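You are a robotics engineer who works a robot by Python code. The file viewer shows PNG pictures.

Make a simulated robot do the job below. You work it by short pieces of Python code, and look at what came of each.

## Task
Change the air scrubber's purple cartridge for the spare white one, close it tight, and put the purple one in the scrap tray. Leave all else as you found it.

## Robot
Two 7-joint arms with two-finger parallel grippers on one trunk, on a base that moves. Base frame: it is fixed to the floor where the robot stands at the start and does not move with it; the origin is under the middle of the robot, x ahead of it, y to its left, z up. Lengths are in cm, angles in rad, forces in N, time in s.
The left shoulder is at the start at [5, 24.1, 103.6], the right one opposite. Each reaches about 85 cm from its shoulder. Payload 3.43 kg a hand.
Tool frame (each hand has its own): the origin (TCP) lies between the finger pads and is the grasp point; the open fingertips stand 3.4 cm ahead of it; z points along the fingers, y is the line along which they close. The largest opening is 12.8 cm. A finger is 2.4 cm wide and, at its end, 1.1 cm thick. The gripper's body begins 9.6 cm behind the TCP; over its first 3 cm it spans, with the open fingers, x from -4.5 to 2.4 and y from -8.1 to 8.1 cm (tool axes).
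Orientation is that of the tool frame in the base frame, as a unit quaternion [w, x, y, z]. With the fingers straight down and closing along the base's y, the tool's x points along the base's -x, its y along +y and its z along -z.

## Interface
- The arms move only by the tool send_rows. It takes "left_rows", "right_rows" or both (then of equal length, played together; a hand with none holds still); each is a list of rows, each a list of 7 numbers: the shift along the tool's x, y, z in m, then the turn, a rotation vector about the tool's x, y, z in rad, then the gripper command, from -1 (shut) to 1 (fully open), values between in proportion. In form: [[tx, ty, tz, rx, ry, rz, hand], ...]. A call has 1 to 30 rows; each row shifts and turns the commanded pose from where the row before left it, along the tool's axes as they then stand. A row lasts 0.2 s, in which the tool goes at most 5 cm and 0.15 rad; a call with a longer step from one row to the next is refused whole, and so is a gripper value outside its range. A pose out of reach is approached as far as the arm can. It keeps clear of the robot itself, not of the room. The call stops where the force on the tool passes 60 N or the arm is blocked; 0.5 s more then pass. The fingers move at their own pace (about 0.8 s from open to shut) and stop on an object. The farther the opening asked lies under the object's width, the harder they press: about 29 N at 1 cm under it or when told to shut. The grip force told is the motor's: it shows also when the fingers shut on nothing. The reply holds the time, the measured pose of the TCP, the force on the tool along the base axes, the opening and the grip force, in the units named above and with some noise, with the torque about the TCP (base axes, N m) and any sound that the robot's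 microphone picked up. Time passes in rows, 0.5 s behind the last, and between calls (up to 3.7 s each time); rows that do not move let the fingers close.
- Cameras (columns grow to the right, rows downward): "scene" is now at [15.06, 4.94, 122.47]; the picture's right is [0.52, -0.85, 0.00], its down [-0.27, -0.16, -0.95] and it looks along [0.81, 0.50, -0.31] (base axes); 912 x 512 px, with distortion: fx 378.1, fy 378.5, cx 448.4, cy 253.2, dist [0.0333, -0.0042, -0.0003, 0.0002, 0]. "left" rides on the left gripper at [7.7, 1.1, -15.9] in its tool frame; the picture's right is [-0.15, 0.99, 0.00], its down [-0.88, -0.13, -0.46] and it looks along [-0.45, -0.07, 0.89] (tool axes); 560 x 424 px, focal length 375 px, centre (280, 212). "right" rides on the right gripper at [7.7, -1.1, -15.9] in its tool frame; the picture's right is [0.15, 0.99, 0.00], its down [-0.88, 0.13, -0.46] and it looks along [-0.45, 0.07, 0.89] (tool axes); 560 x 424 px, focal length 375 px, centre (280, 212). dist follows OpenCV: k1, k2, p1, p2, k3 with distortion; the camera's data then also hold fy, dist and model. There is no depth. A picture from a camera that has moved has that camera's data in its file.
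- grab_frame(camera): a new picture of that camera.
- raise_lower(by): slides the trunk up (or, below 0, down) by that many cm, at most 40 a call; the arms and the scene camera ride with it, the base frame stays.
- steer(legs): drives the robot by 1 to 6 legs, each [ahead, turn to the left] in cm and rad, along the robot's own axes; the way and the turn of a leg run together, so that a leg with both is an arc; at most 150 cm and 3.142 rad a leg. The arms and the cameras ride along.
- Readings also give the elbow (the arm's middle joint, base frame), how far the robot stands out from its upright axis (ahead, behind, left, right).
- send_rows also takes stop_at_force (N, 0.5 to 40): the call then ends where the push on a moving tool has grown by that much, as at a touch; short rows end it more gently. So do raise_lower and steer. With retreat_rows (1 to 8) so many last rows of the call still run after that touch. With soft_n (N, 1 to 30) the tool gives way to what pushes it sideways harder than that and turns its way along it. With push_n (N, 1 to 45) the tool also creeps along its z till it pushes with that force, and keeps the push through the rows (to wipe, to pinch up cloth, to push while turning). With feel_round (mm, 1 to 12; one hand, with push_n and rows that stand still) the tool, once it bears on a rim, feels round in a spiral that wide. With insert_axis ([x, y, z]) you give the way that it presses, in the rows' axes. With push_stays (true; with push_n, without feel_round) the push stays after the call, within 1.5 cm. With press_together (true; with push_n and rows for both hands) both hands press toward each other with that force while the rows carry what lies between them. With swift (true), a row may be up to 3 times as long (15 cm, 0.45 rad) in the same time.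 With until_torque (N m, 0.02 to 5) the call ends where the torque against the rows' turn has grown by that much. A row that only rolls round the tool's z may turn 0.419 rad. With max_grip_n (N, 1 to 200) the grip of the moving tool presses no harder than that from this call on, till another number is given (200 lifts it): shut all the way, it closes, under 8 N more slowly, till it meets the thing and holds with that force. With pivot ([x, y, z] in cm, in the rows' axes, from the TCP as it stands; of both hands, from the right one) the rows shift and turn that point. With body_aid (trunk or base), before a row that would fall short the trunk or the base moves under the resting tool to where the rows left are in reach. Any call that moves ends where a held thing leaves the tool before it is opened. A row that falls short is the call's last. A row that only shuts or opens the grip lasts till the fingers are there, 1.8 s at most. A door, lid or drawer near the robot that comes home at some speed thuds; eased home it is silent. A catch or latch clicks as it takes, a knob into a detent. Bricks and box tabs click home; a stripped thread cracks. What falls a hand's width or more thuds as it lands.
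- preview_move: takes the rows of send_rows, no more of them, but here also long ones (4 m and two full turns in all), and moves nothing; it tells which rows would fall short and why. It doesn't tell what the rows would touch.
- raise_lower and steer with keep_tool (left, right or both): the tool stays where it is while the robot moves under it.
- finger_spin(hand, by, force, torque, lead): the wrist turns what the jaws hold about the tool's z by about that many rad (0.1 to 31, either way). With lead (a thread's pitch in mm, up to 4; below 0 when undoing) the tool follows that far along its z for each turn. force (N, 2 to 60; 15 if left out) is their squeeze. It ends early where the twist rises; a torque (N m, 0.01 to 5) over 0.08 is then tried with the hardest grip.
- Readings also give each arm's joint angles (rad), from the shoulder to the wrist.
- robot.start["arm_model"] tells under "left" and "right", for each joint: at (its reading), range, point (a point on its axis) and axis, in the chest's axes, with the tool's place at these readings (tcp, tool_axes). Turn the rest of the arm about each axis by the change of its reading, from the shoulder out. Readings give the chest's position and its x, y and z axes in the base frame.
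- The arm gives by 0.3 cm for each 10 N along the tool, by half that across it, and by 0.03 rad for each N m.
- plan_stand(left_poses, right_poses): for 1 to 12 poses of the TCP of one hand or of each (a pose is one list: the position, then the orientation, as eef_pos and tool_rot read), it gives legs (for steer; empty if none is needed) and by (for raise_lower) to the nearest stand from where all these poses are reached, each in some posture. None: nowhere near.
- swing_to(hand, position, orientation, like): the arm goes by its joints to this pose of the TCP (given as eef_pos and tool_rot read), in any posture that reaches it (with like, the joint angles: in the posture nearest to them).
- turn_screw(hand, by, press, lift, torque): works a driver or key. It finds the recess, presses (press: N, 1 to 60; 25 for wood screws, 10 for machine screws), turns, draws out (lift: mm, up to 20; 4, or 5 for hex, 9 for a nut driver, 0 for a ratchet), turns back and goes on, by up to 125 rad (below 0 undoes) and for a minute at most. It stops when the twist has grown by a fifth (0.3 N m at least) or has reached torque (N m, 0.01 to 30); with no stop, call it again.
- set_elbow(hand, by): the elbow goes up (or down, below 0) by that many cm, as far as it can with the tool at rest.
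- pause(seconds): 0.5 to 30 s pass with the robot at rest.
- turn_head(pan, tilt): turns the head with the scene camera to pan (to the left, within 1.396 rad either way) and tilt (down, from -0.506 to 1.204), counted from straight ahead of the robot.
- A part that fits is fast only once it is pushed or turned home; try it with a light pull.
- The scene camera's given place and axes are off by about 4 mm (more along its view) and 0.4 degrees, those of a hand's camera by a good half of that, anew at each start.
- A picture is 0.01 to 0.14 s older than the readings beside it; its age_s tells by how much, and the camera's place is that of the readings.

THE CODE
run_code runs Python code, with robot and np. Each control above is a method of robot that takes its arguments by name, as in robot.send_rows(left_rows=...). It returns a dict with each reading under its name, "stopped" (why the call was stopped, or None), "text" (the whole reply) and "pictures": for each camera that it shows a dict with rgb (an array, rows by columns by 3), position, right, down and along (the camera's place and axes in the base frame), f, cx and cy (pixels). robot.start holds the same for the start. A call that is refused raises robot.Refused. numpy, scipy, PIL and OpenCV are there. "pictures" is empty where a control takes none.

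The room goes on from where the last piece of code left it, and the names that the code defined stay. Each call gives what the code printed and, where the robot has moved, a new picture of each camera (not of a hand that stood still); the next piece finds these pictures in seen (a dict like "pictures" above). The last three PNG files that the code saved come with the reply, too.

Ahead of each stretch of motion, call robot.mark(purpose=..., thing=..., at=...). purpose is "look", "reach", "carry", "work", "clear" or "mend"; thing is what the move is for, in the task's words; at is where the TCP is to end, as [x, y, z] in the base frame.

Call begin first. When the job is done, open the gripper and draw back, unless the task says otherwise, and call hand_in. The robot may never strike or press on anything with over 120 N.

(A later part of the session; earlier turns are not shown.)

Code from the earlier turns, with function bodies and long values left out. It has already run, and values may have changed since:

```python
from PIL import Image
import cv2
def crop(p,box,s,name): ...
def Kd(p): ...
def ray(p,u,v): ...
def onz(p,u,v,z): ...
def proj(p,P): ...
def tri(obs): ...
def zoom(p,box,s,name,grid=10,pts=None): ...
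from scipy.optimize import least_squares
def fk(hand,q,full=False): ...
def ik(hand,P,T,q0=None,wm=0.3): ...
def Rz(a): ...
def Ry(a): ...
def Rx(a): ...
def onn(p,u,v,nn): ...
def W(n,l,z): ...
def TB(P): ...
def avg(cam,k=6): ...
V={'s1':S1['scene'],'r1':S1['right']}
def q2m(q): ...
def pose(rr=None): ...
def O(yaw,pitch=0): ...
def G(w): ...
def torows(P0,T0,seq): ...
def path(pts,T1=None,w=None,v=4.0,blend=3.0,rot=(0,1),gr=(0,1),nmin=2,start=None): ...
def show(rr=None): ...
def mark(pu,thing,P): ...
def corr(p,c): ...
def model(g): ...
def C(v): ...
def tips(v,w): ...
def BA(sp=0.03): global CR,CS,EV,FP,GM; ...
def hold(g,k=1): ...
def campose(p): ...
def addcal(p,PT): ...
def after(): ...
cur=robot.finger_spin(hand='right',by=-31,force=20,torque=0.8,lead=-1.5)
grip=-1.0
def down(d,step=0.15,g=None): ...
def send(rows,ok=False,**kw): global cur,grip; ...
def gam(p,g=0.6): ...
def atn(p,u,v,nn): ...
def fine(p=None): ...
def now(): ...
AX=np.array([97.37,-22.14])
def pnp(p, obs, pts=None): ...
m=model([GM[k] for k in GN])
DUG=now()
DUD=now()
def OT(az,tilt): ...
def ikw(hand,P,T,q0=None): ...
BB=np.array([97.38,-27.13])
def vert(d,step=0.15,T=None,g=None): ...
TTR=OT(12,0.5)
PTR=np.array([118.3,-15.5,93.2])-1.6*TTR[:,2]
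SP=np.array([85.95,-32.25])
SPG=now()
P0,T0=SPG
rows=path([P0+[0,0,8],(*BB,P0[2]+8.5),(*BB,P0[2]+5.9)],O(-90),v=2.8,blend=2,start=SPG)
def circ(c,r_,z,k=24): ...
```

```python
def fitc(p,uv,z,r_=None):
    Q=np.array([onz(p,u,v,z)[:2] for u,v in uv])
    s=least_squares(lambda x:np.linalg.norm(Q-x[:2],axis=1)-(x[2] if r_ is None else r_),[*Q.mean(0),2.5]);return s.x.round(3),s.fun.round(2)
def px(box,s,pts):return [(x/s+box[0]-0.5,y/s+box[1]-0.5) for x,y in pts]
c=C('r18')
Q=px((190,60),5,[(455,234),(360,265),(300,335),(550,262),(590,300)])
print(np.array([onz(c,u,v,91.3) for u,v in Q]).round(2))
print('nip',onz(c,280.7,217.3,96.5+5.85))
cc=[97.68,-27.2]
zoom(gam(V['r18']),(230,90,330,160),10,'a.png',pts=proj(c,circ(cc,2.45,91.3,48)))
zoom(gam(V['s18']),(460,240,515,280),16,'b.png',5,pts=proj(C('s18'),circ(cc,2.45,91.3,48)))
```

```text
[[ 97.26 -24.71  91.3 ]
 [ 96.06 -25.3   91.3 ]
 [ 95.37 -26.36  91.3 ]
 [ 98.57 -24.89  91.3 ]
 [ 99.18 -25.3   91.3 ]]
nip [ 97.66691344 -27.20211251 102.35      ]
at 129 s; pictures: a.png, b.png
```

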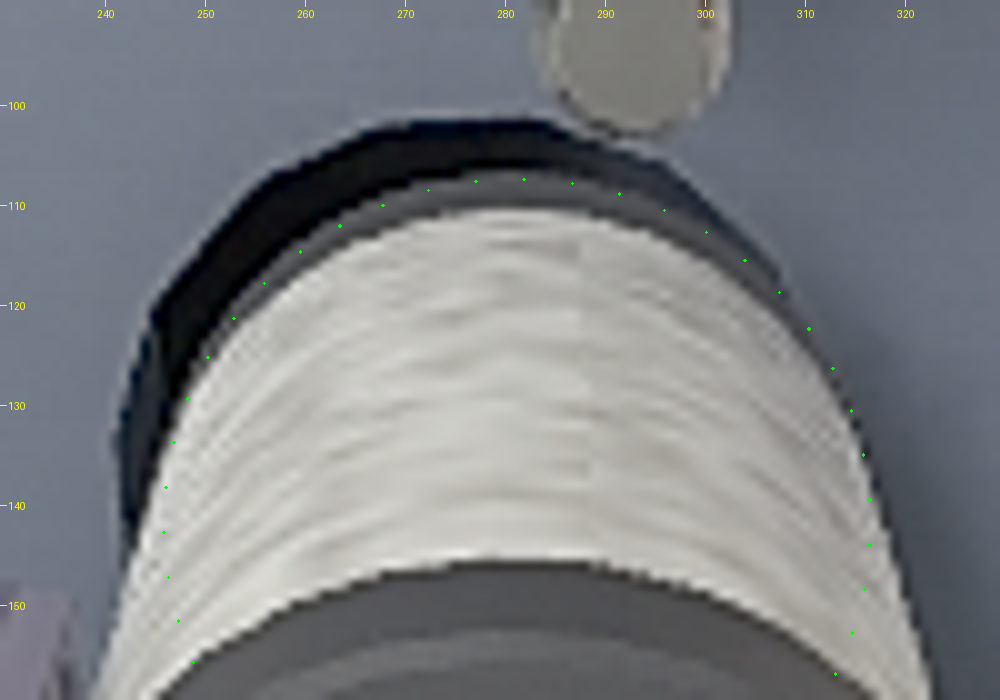

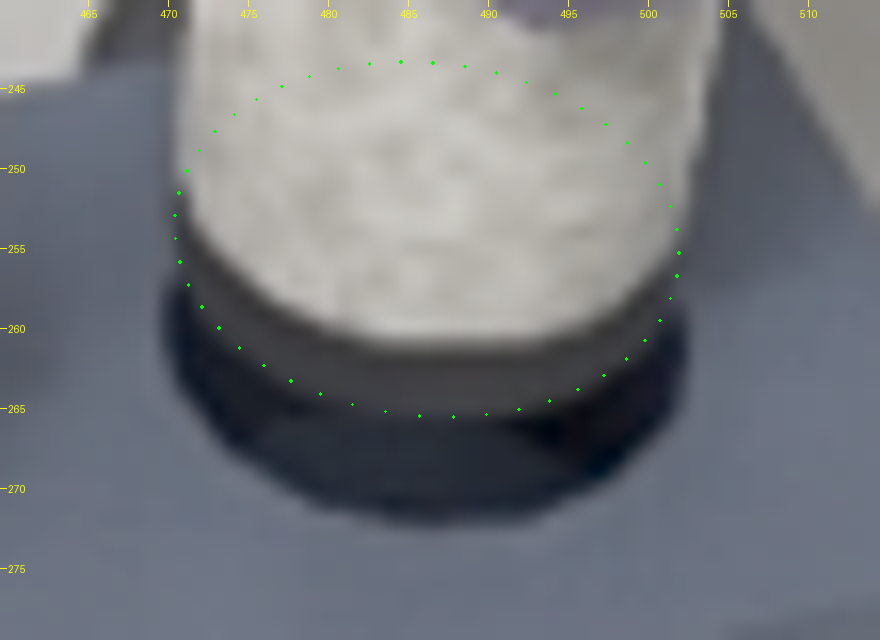

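```python
def shift(d,k=1,T=None,g=None):
    T=now()[1] if T is None else T
    return [[*map(float,T.T@np.array(d,float)/k/100),0,0,0,grip if g is None else g]]*k
rows=shift([-0.28,0.05,-0.45],2)+vert(-1.0,0.25)+vert(-2.7,0.45)+vert(-1.2,0.15)
send(rows,ok=True,stop_at_force=8)
V['r19']=avg('right',3);V['s19']=avg('scene',4)
zoom(gam(V['s19']),(395,190,525,300),8,'b.png',5)
```

```text
t 133.7 P [ 97.36 -27.17  95.83] yaw,tilt [-89.7   0.1   0.1] F [-0.5  0.4  0.2] M [-0.03  0.02 -0.05] w 4.88 gf 28.7 q [ 1.63  0.65 -1.61  1.47 -1.52  1.57 -0.75] stop: stopped in row 20 (right hand): the force on the tool changed by as much as was asked; the commanded pose now lies on the row's line, as far along as the tool got
   > right joints allow a turn about the tool's z of: [3.665, -2.094]
   > stopped in row 20 (right hand): the force on the tool changed by as much as was asked; the commanded pose now lies on the row's line, as far along as the tool got
   fine [ 97.42 -27.07  95.88] [-89.8  -0.    0. ]
right [0. 0. 0.]
scene [0. 0. 0.]
at 134 s; pictures: scene, right, b.png
```

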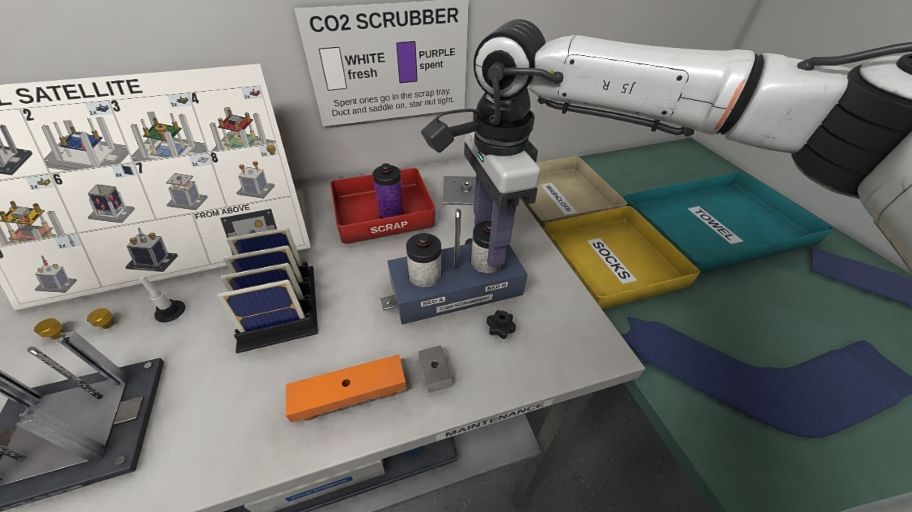

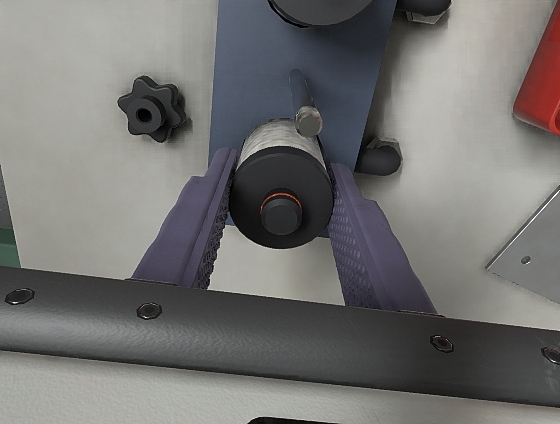

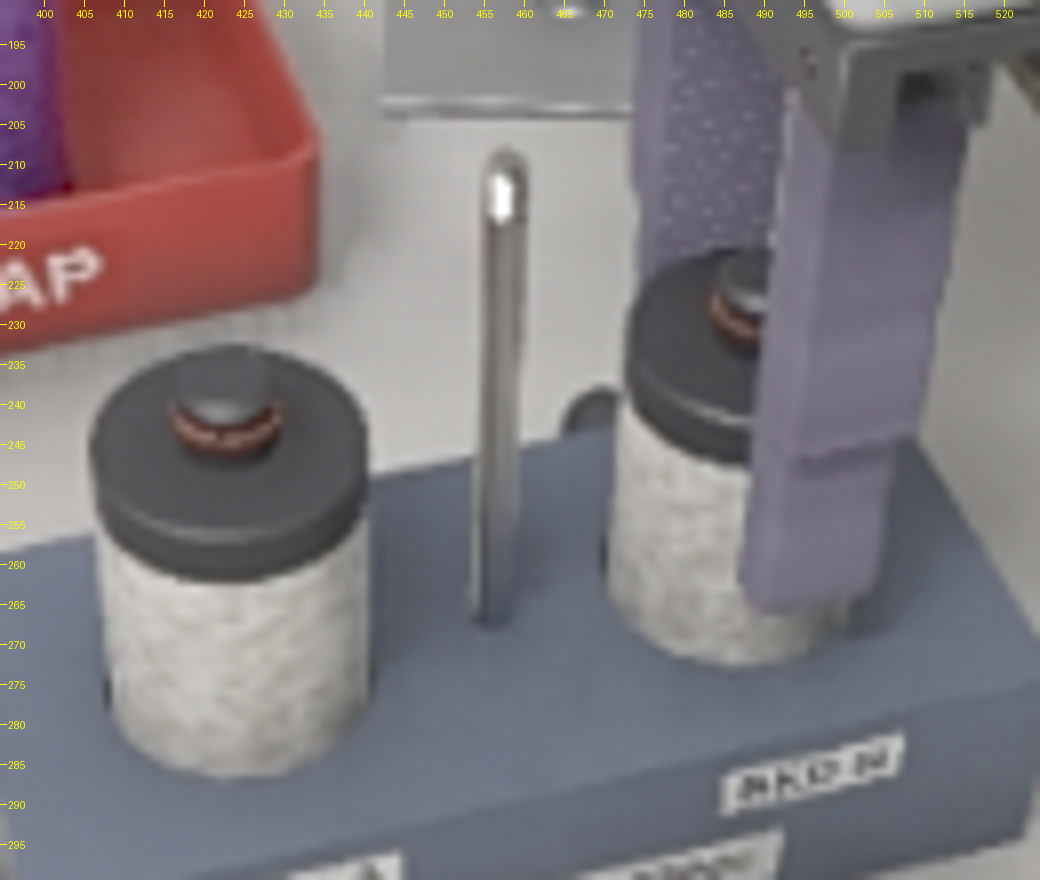

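```python
mark('clear','spare white cartridge',(*BB,106))
send(hold(G(6.6)))
mark('reach','duct',DUD[0])
P0,T0=now()
rows=path([(*P0[:2],108.5),(*DUD[0][:2],104),DUD[0]],O(-89.8),w=5.8,v=4.2,blend=3.5,gr=(0.3,0.7),start=(P0,T0))
send(rows)
V['r20']=avg('right',3);V['s20']=avg('scene',4)
def side(ps,box,s,name,g=1.0):
    ims=[]
    for p in ps:
        zoom(gam(p,g),box,s,name);ims.append(np.array(Image.open(name)))
    Image.fromarray(np.hstack(ims)).save(name)
side([V['r13'],V['r20']],(200,10,380,260),4,'a.png')
side([V['s12'],V['s20']],(400,200,515,290),6,'b.png',0.6)
```

```text
t 134.4 P [ 97.37 -27.16  95.83] yaw,tilt [-89.8   0.   -0. ] F [0.7 0.  0.6] M [-0.    0.01 -0.02] w 6.59 gf 0.2 q [ 1.63  0.65 -1.61  1.47 -1.52  1.57 -0.75] stop: None
   > left_mean force: [0.07, -0.17, 0.02]
   > right_mean force: [0.16, -0.04, 0.27]
   > right joints allow a turn about the tool's z of: [3.665, -2.094]
   fine [ 97.42 -27.06  95.88] [-89.8  -0.    0. ]
t 138.1 P [83.92 -3.7  89.47] yaw,tilt [-89.8   0.    0.3] F [ 0.1  1.3 -0.9] M [-0.   -0.02 -0.01] w 5.91 gf 0.0 q [ 1.57  0.16 -1.71  1.66 -1.59  1.43 -0.05] stop: None
   > right joints allow a turn about the tool's z of: [2.967, -2.793]
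   fine [84.   -3.9  89.49] [-89.8  -0.    0.3]
right [0. 0. 0.]
scene [0. 0. 0.]
at 138 s; pictures: scene, right, a.png, b.png
```

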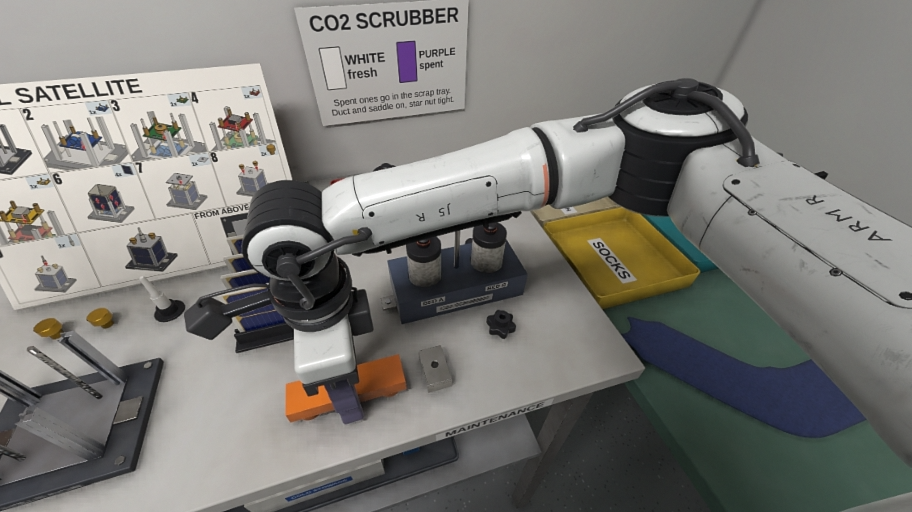

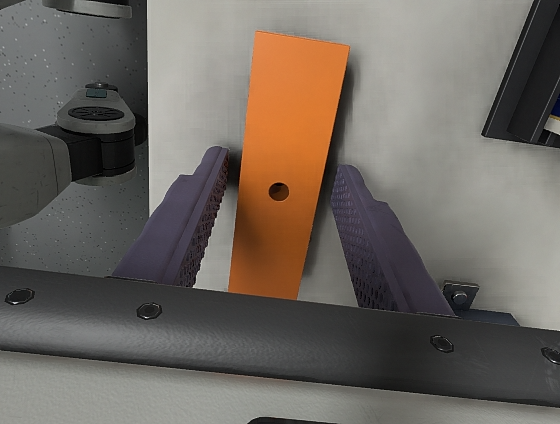

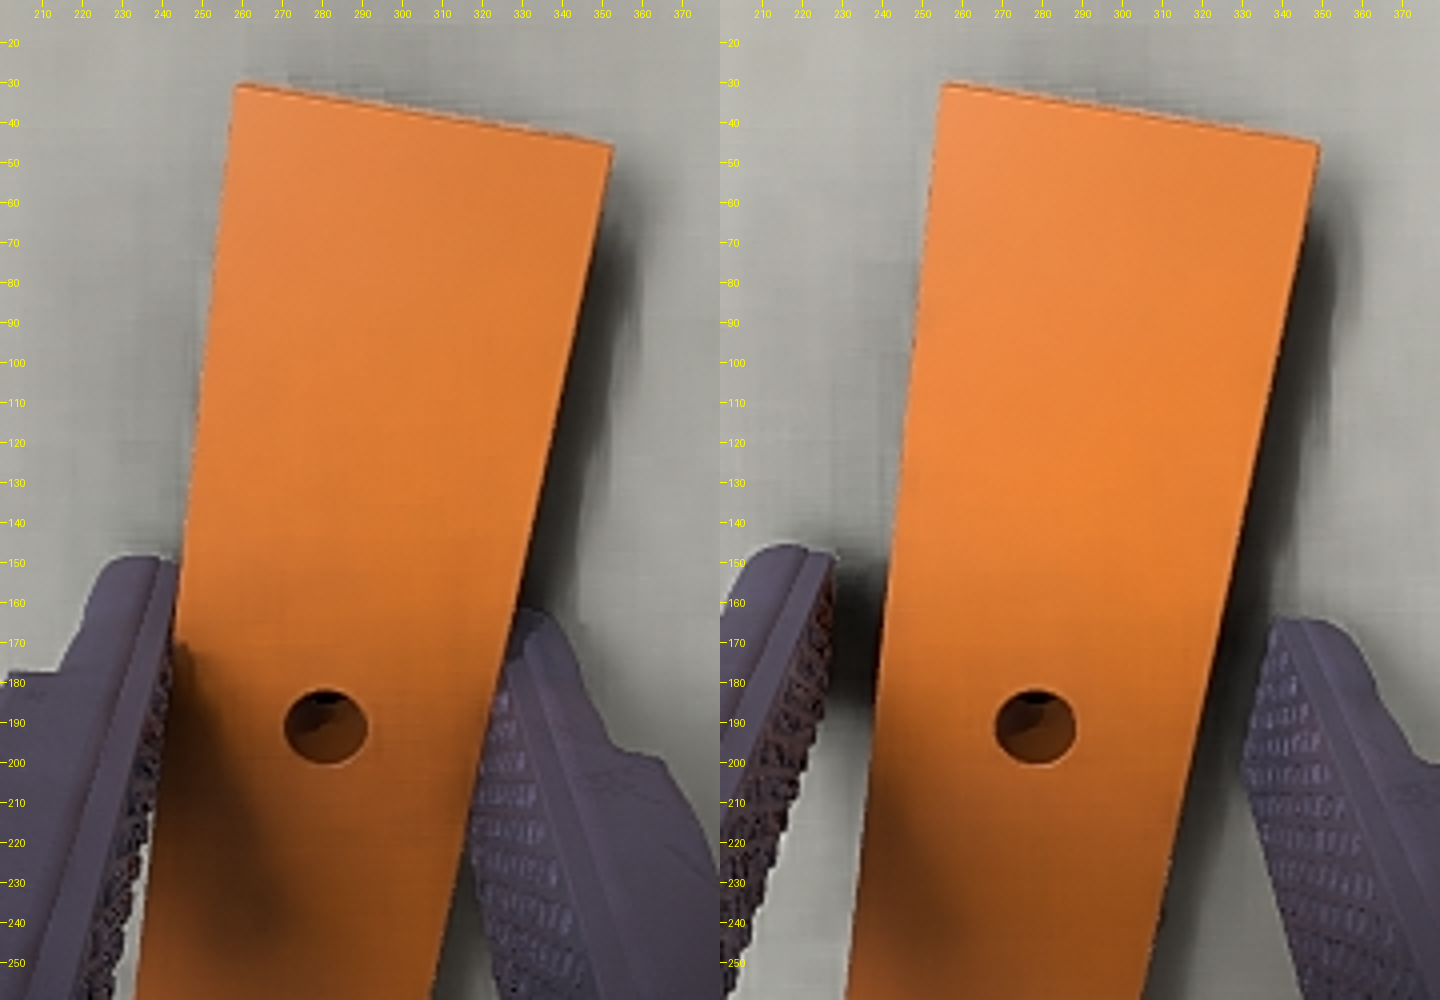

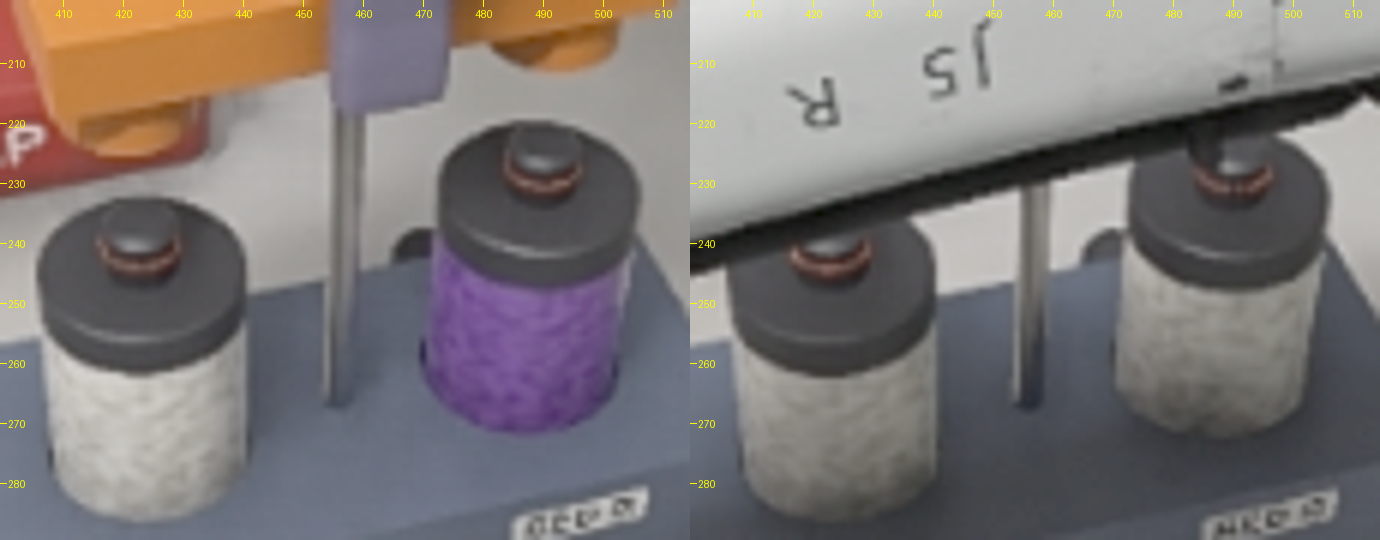

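```python
send(hold(-1))
mark('carry','duct',DUG[0])
P0,T0=now()
rows=path([(*P0[:2],98),(86,-8,107),(*AX,109.5),(*AX,104.5)],O(-89.75),v=3.5,blend=3,start=(P0,T0))
send(rows)
V['r21']=avg('right',3);V['s21']=avg('scene',4)
def ortho(p,c,z,h=3.0,res=0.04):
    g=np.arange(-h,h,res);X,Y=np.meshgrid(g+c[0],g+c[1])
    uv=proj(p,np.c_[X.ravel(),Y.ravel(),np.full(X.size,z)]).astype(np.float32).reshape(*X.shape,2)
    return cv2.remap(p['rgb'],uv[...,0],uv[...,1],cv2.INTER_CUBIC)
FEAT={'nut':((88.3,-26.3),86.6,2.6),'plate':((119.0,-34.15),86.0,1.6),'tray':((113.2,-21.8),89.9,2.0),'hose':((104.6,-17.1),86.5,1.8)}
def perr(va,vb,keys=None):
    out=[]
    for k in keys or FEAT:
        c,z,h=FEAT[k];A=ortho(C(va),c,z,h);B=ortho(C(vb),c,z,h+0.6)
        s=cv2.matchTemplate(B,A,cv2.TM_CCOEFF_NORMED);_,mx,_,loc=cv2.minMaxLoc(s)
        d=np.array(loc)*0.04-0.6;print('  ',va,vb,k,d.round(2),round(mx,2))
        if mx>0.85:out.append(d)
    return np.mean(out,0)
for v in ('r10','r11','r12','r21'):
    d=perr('r11',v);P,T=fine(V[v]);print(v,'TCP in r11 terms',(P-[*d,0]).round(2))
side([V['r11'],V['r21']],(200,10,380,260),4,'a.png')
```

```text
t 139.3 P [83.92 -3.72 89.44] yaw,tilt [-90.   -0.1   0.2] F [-0.2 -0.2  0.7] M [ 0.04 -0.03 -0.03] w 3.95 gf 29.2 q [ 1.57  0.16 -1.71  1.66 -1.59  1.43 -0.05] stop: None
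   > left_mean force: [-0.2, 0.13, 0.29]
   > right_mean force: [0.11, 0.1, -0.12]
   > right joints allow a turn about the tool's z of: [2.967, -2.793]
   fine [84.   -3.92 89.45] [-89.9  -0.1   0.3]
t 142.7 P [ 97.35 -21.96 104.45] yaw,tilt [-89.7   0.   -0. ] F [ 1.   0.3 -1.1] M [ 0.01 -0.03 -0.01] w 3.95 gf 28.9 q [ 1.76  0.5  -1.53  1.38 -1.43  1.73 -0.68] stop: None
   > right joints allow a turn about the tool's z of: [3.665, -2.269]
   fine [ 97.35 -22.09 104.47] [-89.8  -0.1  -0. ]
right [0. 0. 0.]
scene [0. 0. 0.]
   r11 r10 nut [0. 0.] 0.96
   r11 r10 plate [0. 0.] 0.94
   r11 r10 tray [ 0.   -0.04] 0.99
   r11 r10 hose [ 0.   -0.04] 0.99
r10 TCP in r11 terms [ 97.3  -22.17 100.7 ]
   r11 r11 nut [0. 0.] 1.0
   r11 r11 plate [0. 0.] 1.0
   r11 r11 tray [0. 0.] 1.0
   r11 r11 hose [0. 0.] 1.0
r11 TCP in r11 terms [ 97.33 -22.2  100.72]
   r11 r12 nut [-0.08  0.  ] 0.98
   r11 r12 plate [0.04 0.  ] 0.91
   r11 r12 tray [0.04 0.04] 0.97
   r11 r12 hose [-0.04  0.04] 0.99
r12 TCP in r11 terms [ 97.43 -22.03 105.44]
   r11 r21 nut [ 0.04 -0.08] 0.98
   r11 r21 plate [ 0.08 -0.12] 0.93
   r11 r21 tray [ 0.08 -0.08] 0.96
   r11 r21 hose [ 0.04 -0.08] 0.98
r21 TCP in r11 terms [ 97.29 -22.   104.47]
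at 143 s; pictures: scene, right, a.png
```

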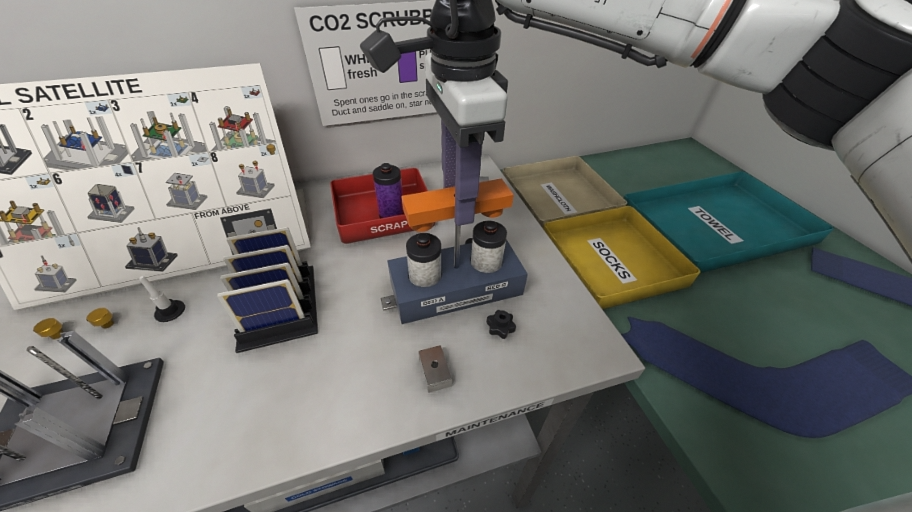

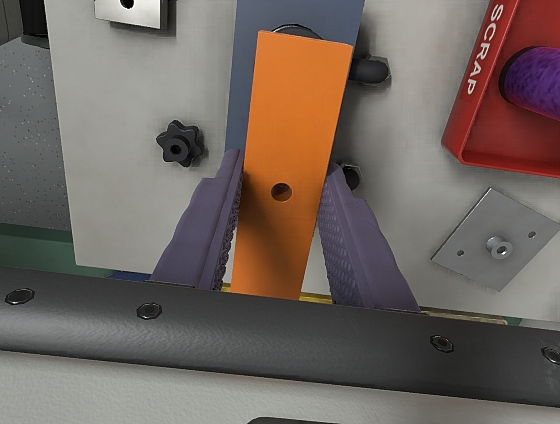

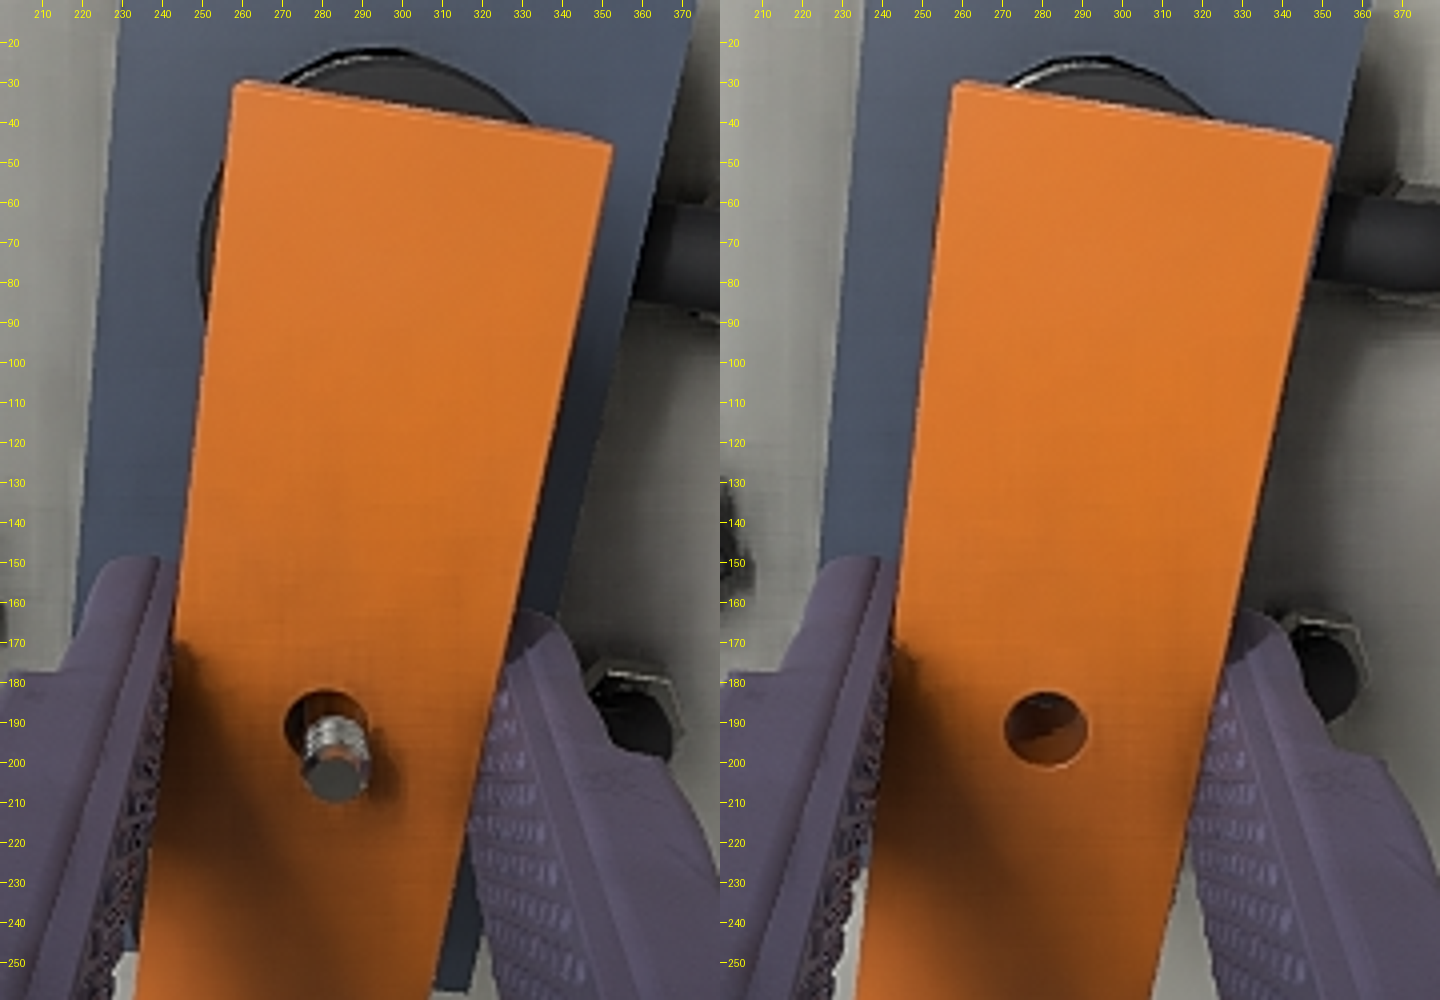

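```python
rows=shift([0.16,-0.17,-0.3],2)+vert(-1.2,0.2)+vert(-1.0,0.34)+vert(-1.7,0.17)
send(rows,ok=True,stop_at_force=8)
V['r22']=avg('right',3);V['s22']=avg('scene',4)
d=perr('r11','r22');print((fine(V['r22'])[0]-[*d,0]).round(2))
side([V['r10'],V['r22']],(200,10,380,260),4,'a.png')
side([V['s10'],V['s22']],(400,190,515,290),6,'b.png',0.6)
```

```text
t 145.3 P [ 97.54 -22.1  103.18] yaw,tilt [-89.7   0.1   0.1] F [-2.7  0.5  0.2] M [-0.    0.05  0.  ] w 3.95 gf 28.8 q [ 1.74  0.51 -1.54  1.37 -1.45  1.71 -0.69] stop: stopped in row 10 (right hand): the force on the tool changed by as much as was asked; the commanded pose now lies on the row's line, as far along as the tool got
   > right joints allow a turn about the tool's z of: [3.665, -2.269]
   > stopped in row 10 (right hand): the force on the tool changed by as much as was asked; the commanded pose now lies on the row's line, as far along as the tool got
   fine [ 97.54 -21.96 103.29] [-89.8   0.2   0.1]
right [0. 0. 0.]
scene [0. 0. 0.]
   r11 r22 nut [-0.04  0.12] 0.98
   r11 r22 plate [0.08 0.08] 0.97
   r11 r22 tray [0.08 0.12] 0.97
   r11 r22 hose [0.04 0.16] 0.98
[ 97.5  -22.08 103.29]
at 145 s; pictures: scene, right, a.png, b.png
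```

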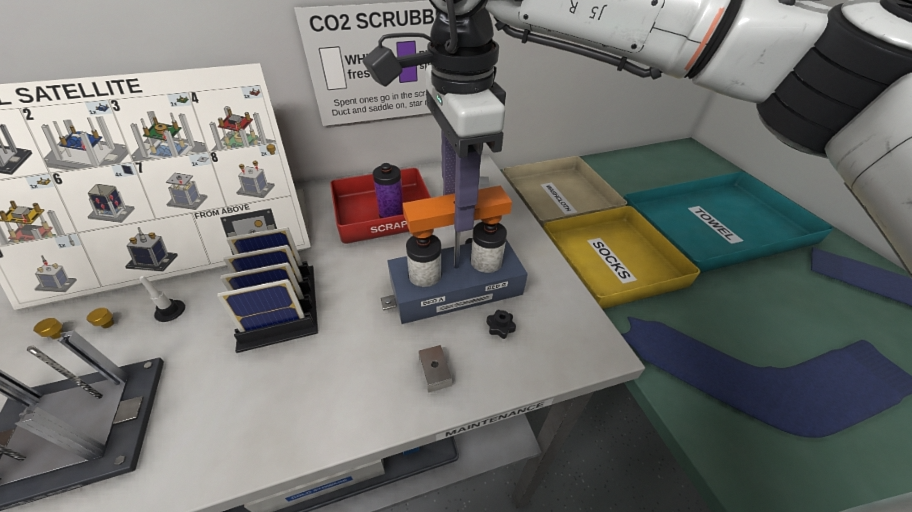

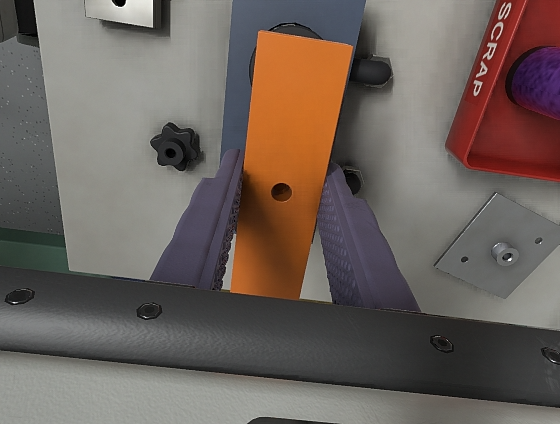

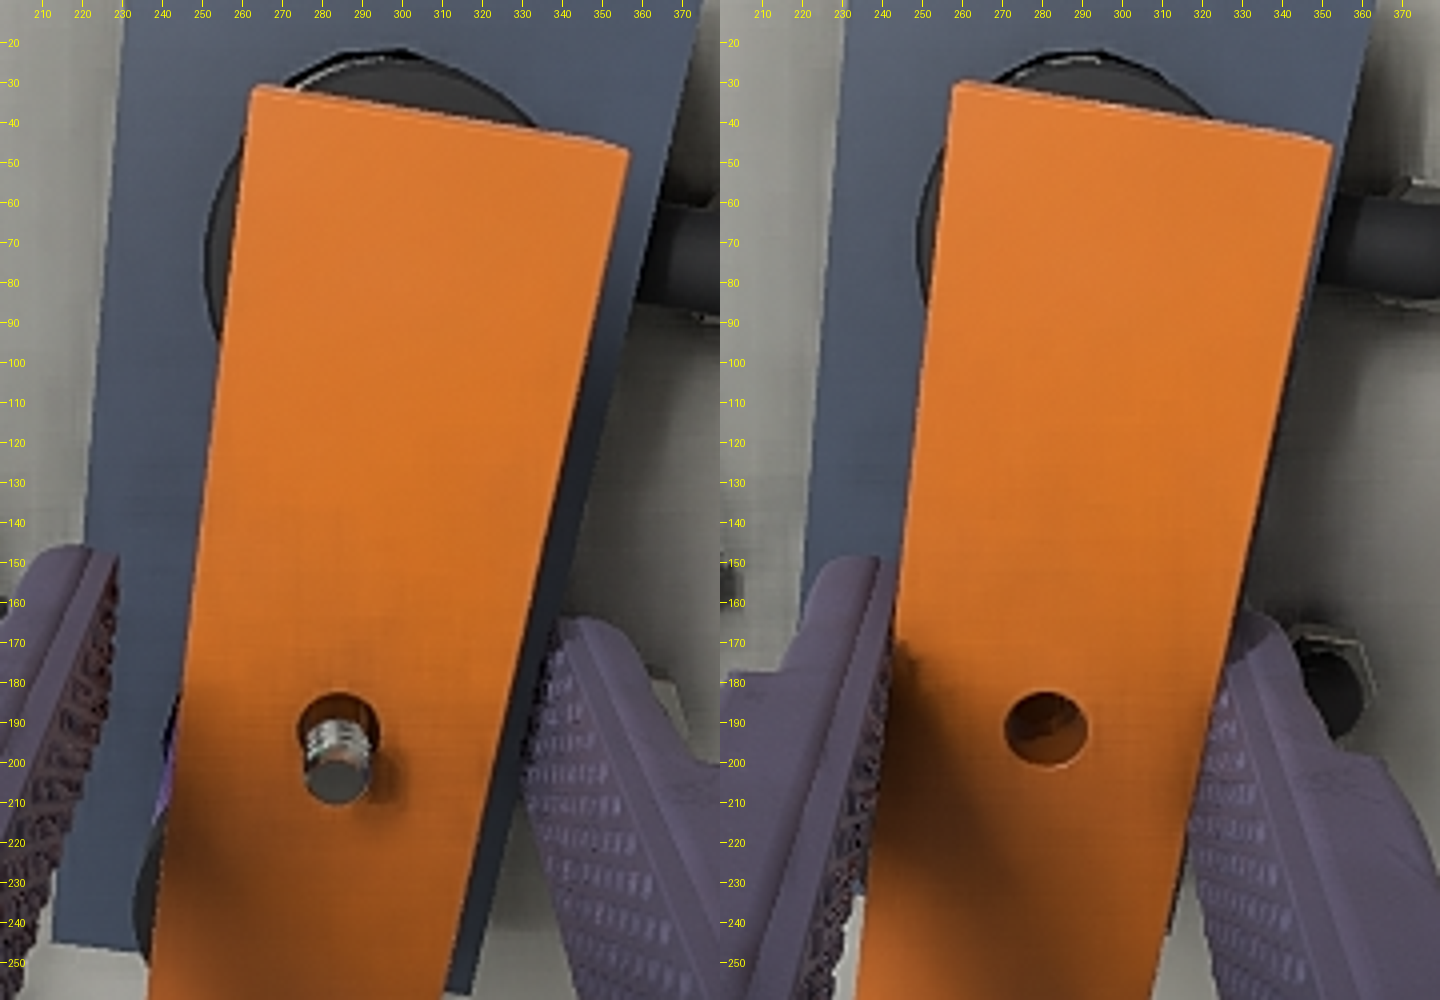

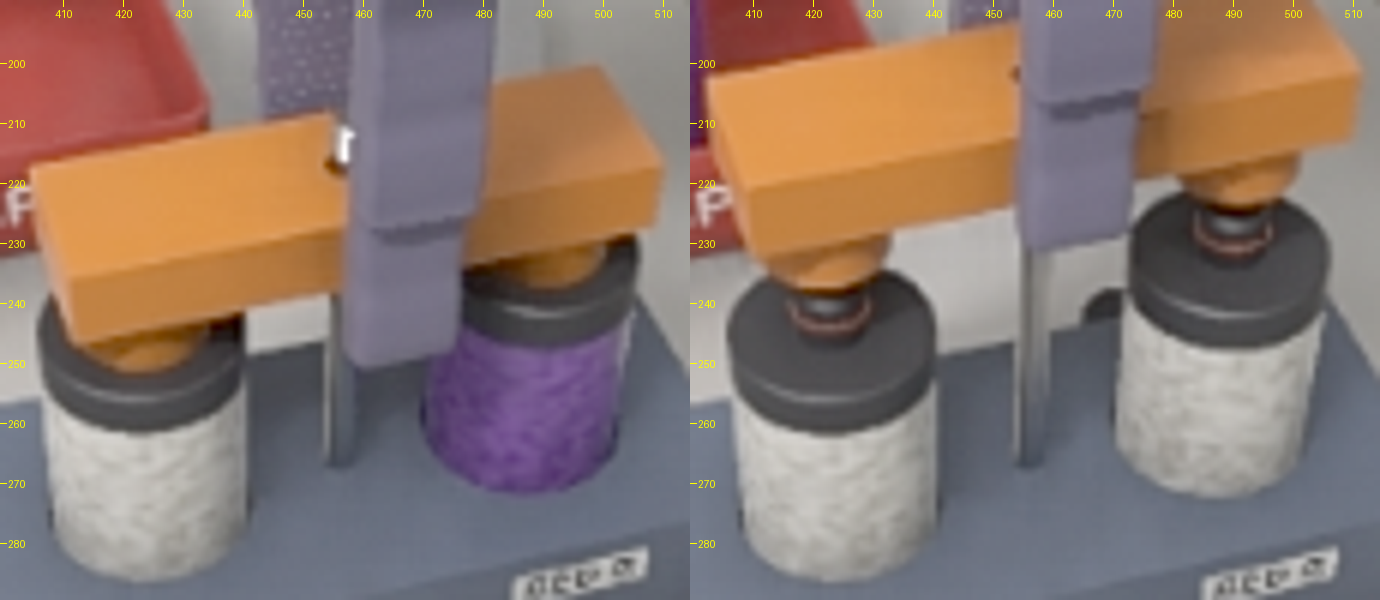

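```python
rows=shift([-0.1,-0.08,-0.15],1)+vert(-2.7,0.2)
send(rows,ok=True,stop_at_force=12,soft_n=2)
V['r23']=avg('right',3);V['s23']=avg('scene',4)
d=perr('r11','r23');print((fine(V['r23'])[0]-[*d,0]).round(2))
side([V['r10'],V['r23']],(200,10,380,260),4,'a.png')
side([V['s10'],V['s23']],(400,190,515,290),6,'b.png',0.6)
```

```text
t 146.8 P [ 97.61 -22.08 103.06] yaw,tilt [-89.8  -0.1   0.1] F [-2.   0.   0.7] M [0.02 0.07 0.02] w 3.95 gf 29.1 q [ 1.74  0.51 -1.54  1.38 -1.45  1.71 -0.68] stop: stopped in row 5 (right hand): the force on the tool changed by as much as was asked; the commanded pose now lies on the row's line, as far along as the tool got
   > right joints allow a turn about the tool's z of: [3.665, -2.269]
   > stopped in row 5 (right hand): the force on the tool changed by as much as was asked; the commanded pose now lies on the row's line, as far along as the tool got
   fine [ 97.47 -22.21 103.17] [-89.8  -0.1   0.1]
right [0. 0. 0.]
scene [0. 0. 0.]
   r11 r23 nut [-0.08 -0.08] 0.98
   r11 r23 plate [-0.04 -0.08] 0.94
   r11 r23 tray [-0.04 -0.08] 0.97
   r11 r23 hose [-0.08 -0.08] 0.98
[ 97.53 -22.13 103.17]
at 147 s; pictures: scene, a.png, b.png
```

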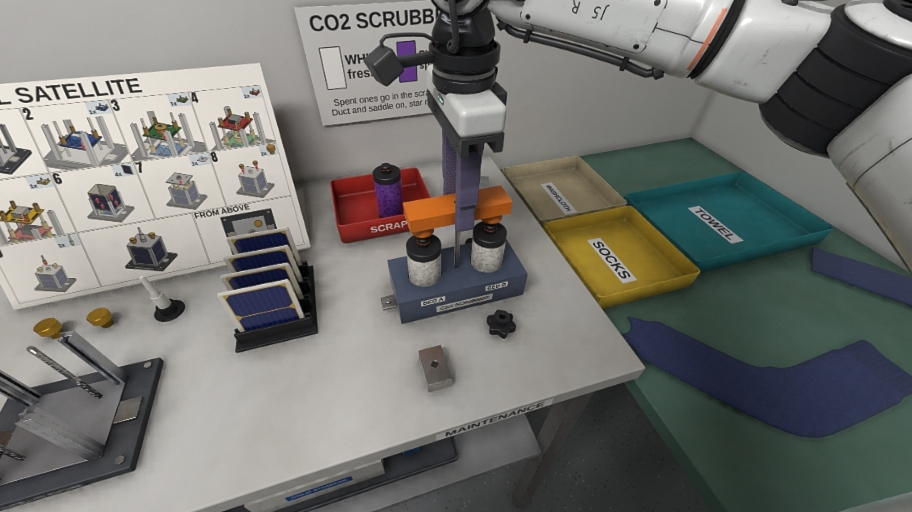

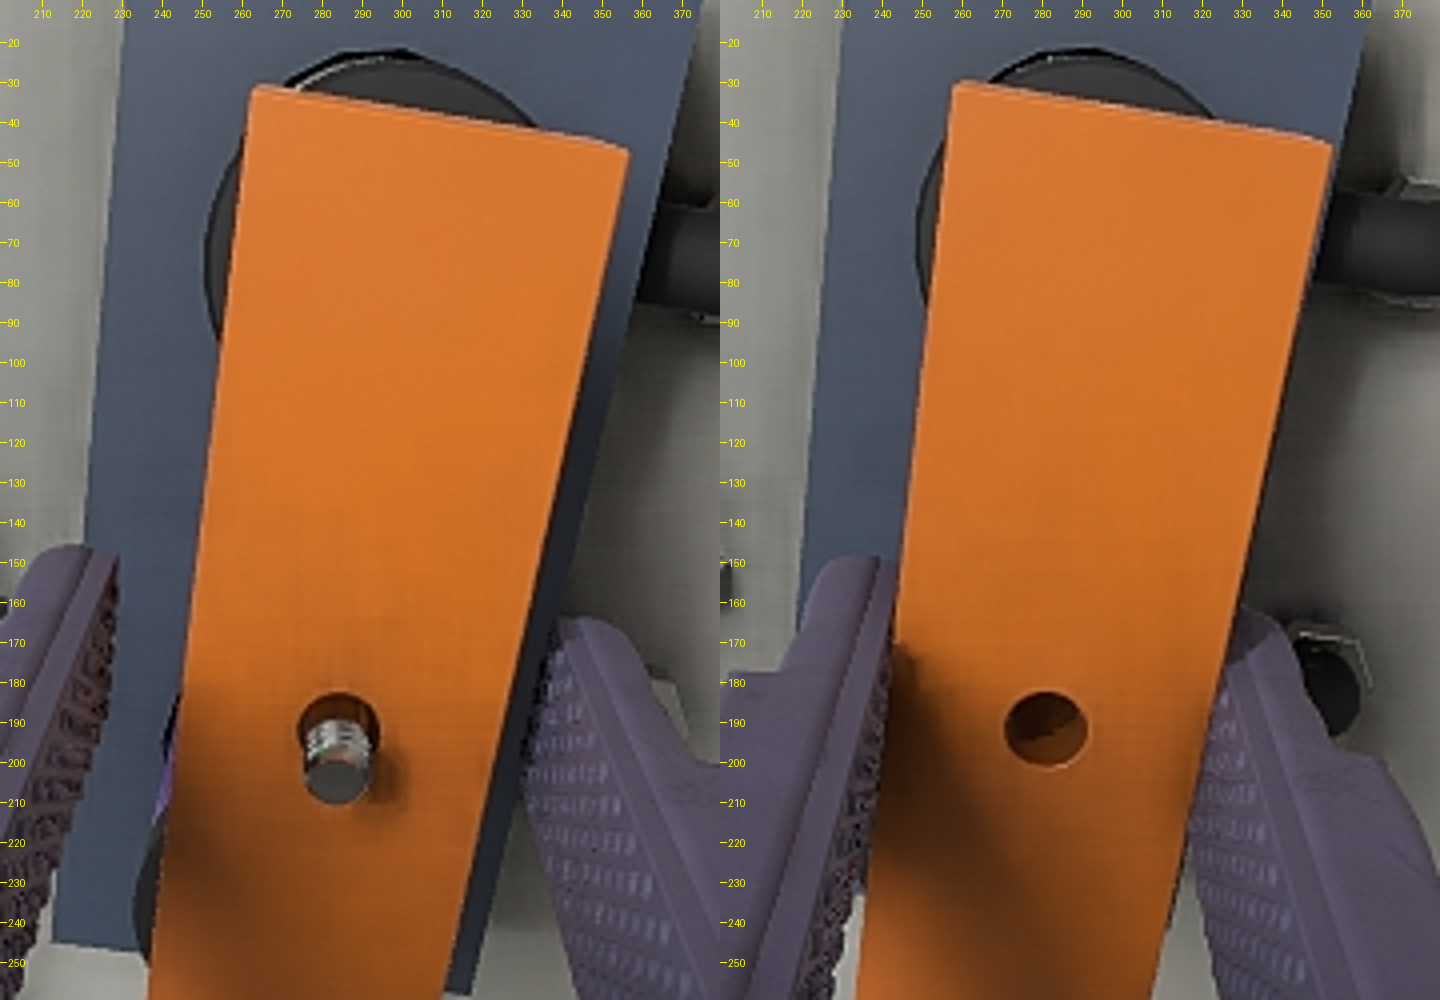

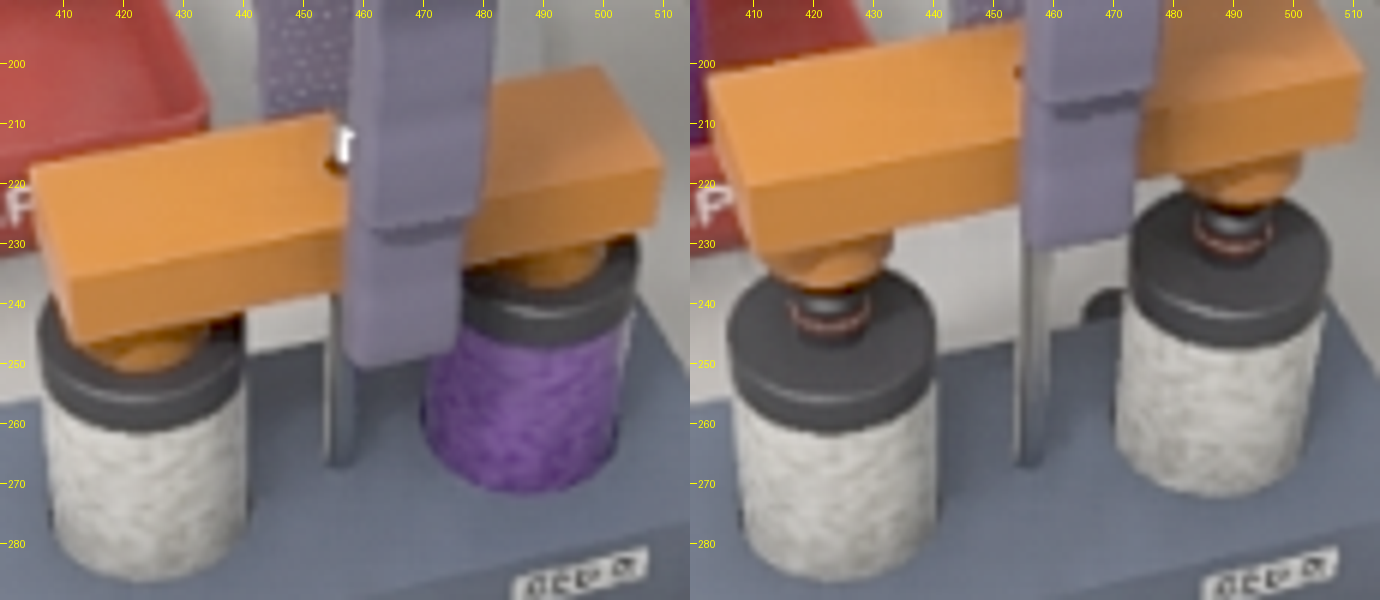

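```python
rows=shift([-0.18,-0.03,0.05],1)+hold(-1,1)+vert(-2.9,0.2)
send(rows,ok=True,stop_at_force=12)
V['r23']=avg('right',3);V['s23']=avg('scene',4)
d=perr('r11','r23');print((fine(V['r23'])[0]-[*d,0]).round(2))
side([V['r10'],V['r23']],(200,10,380,260),4,'a.png')
side([V['s10'],V['s23']],(400,190,515,290),6,'b.png',0.6)
```

```text
t 150.4 P [ 97.4  -22.19 100.54] yaw,tilt [-89.8  -0.2   0.3] F [0.1 0.7 6.5] M [0.12 0.08 0.01] w 3.95 gf 29.3 q [ 1.7   0.53 -1.55  1.42 -1.48  1.66 -0.67] stop: None
   > right joints allow a turn about the tool's z of: [3.665, -2.269]
   fine [ 97.36 -22.21 100.67] [-90.1  -0.3   0.3]
right [0. 0. 0.]
scene [0. 0. 0.]
   r11 r23 nut [-0.08  0.  ] 0.98
   r11 r23 plate [-0.04 -0.08] 0.92
   r11 r23 tray [-0.04 -0.08] 0.99
   r11 r23 hose [-0.04 -0.04] 0.99
[ 97.41 -22.16 100.67]
at 150 s; pictures: scene, right, a.png, b.png
```

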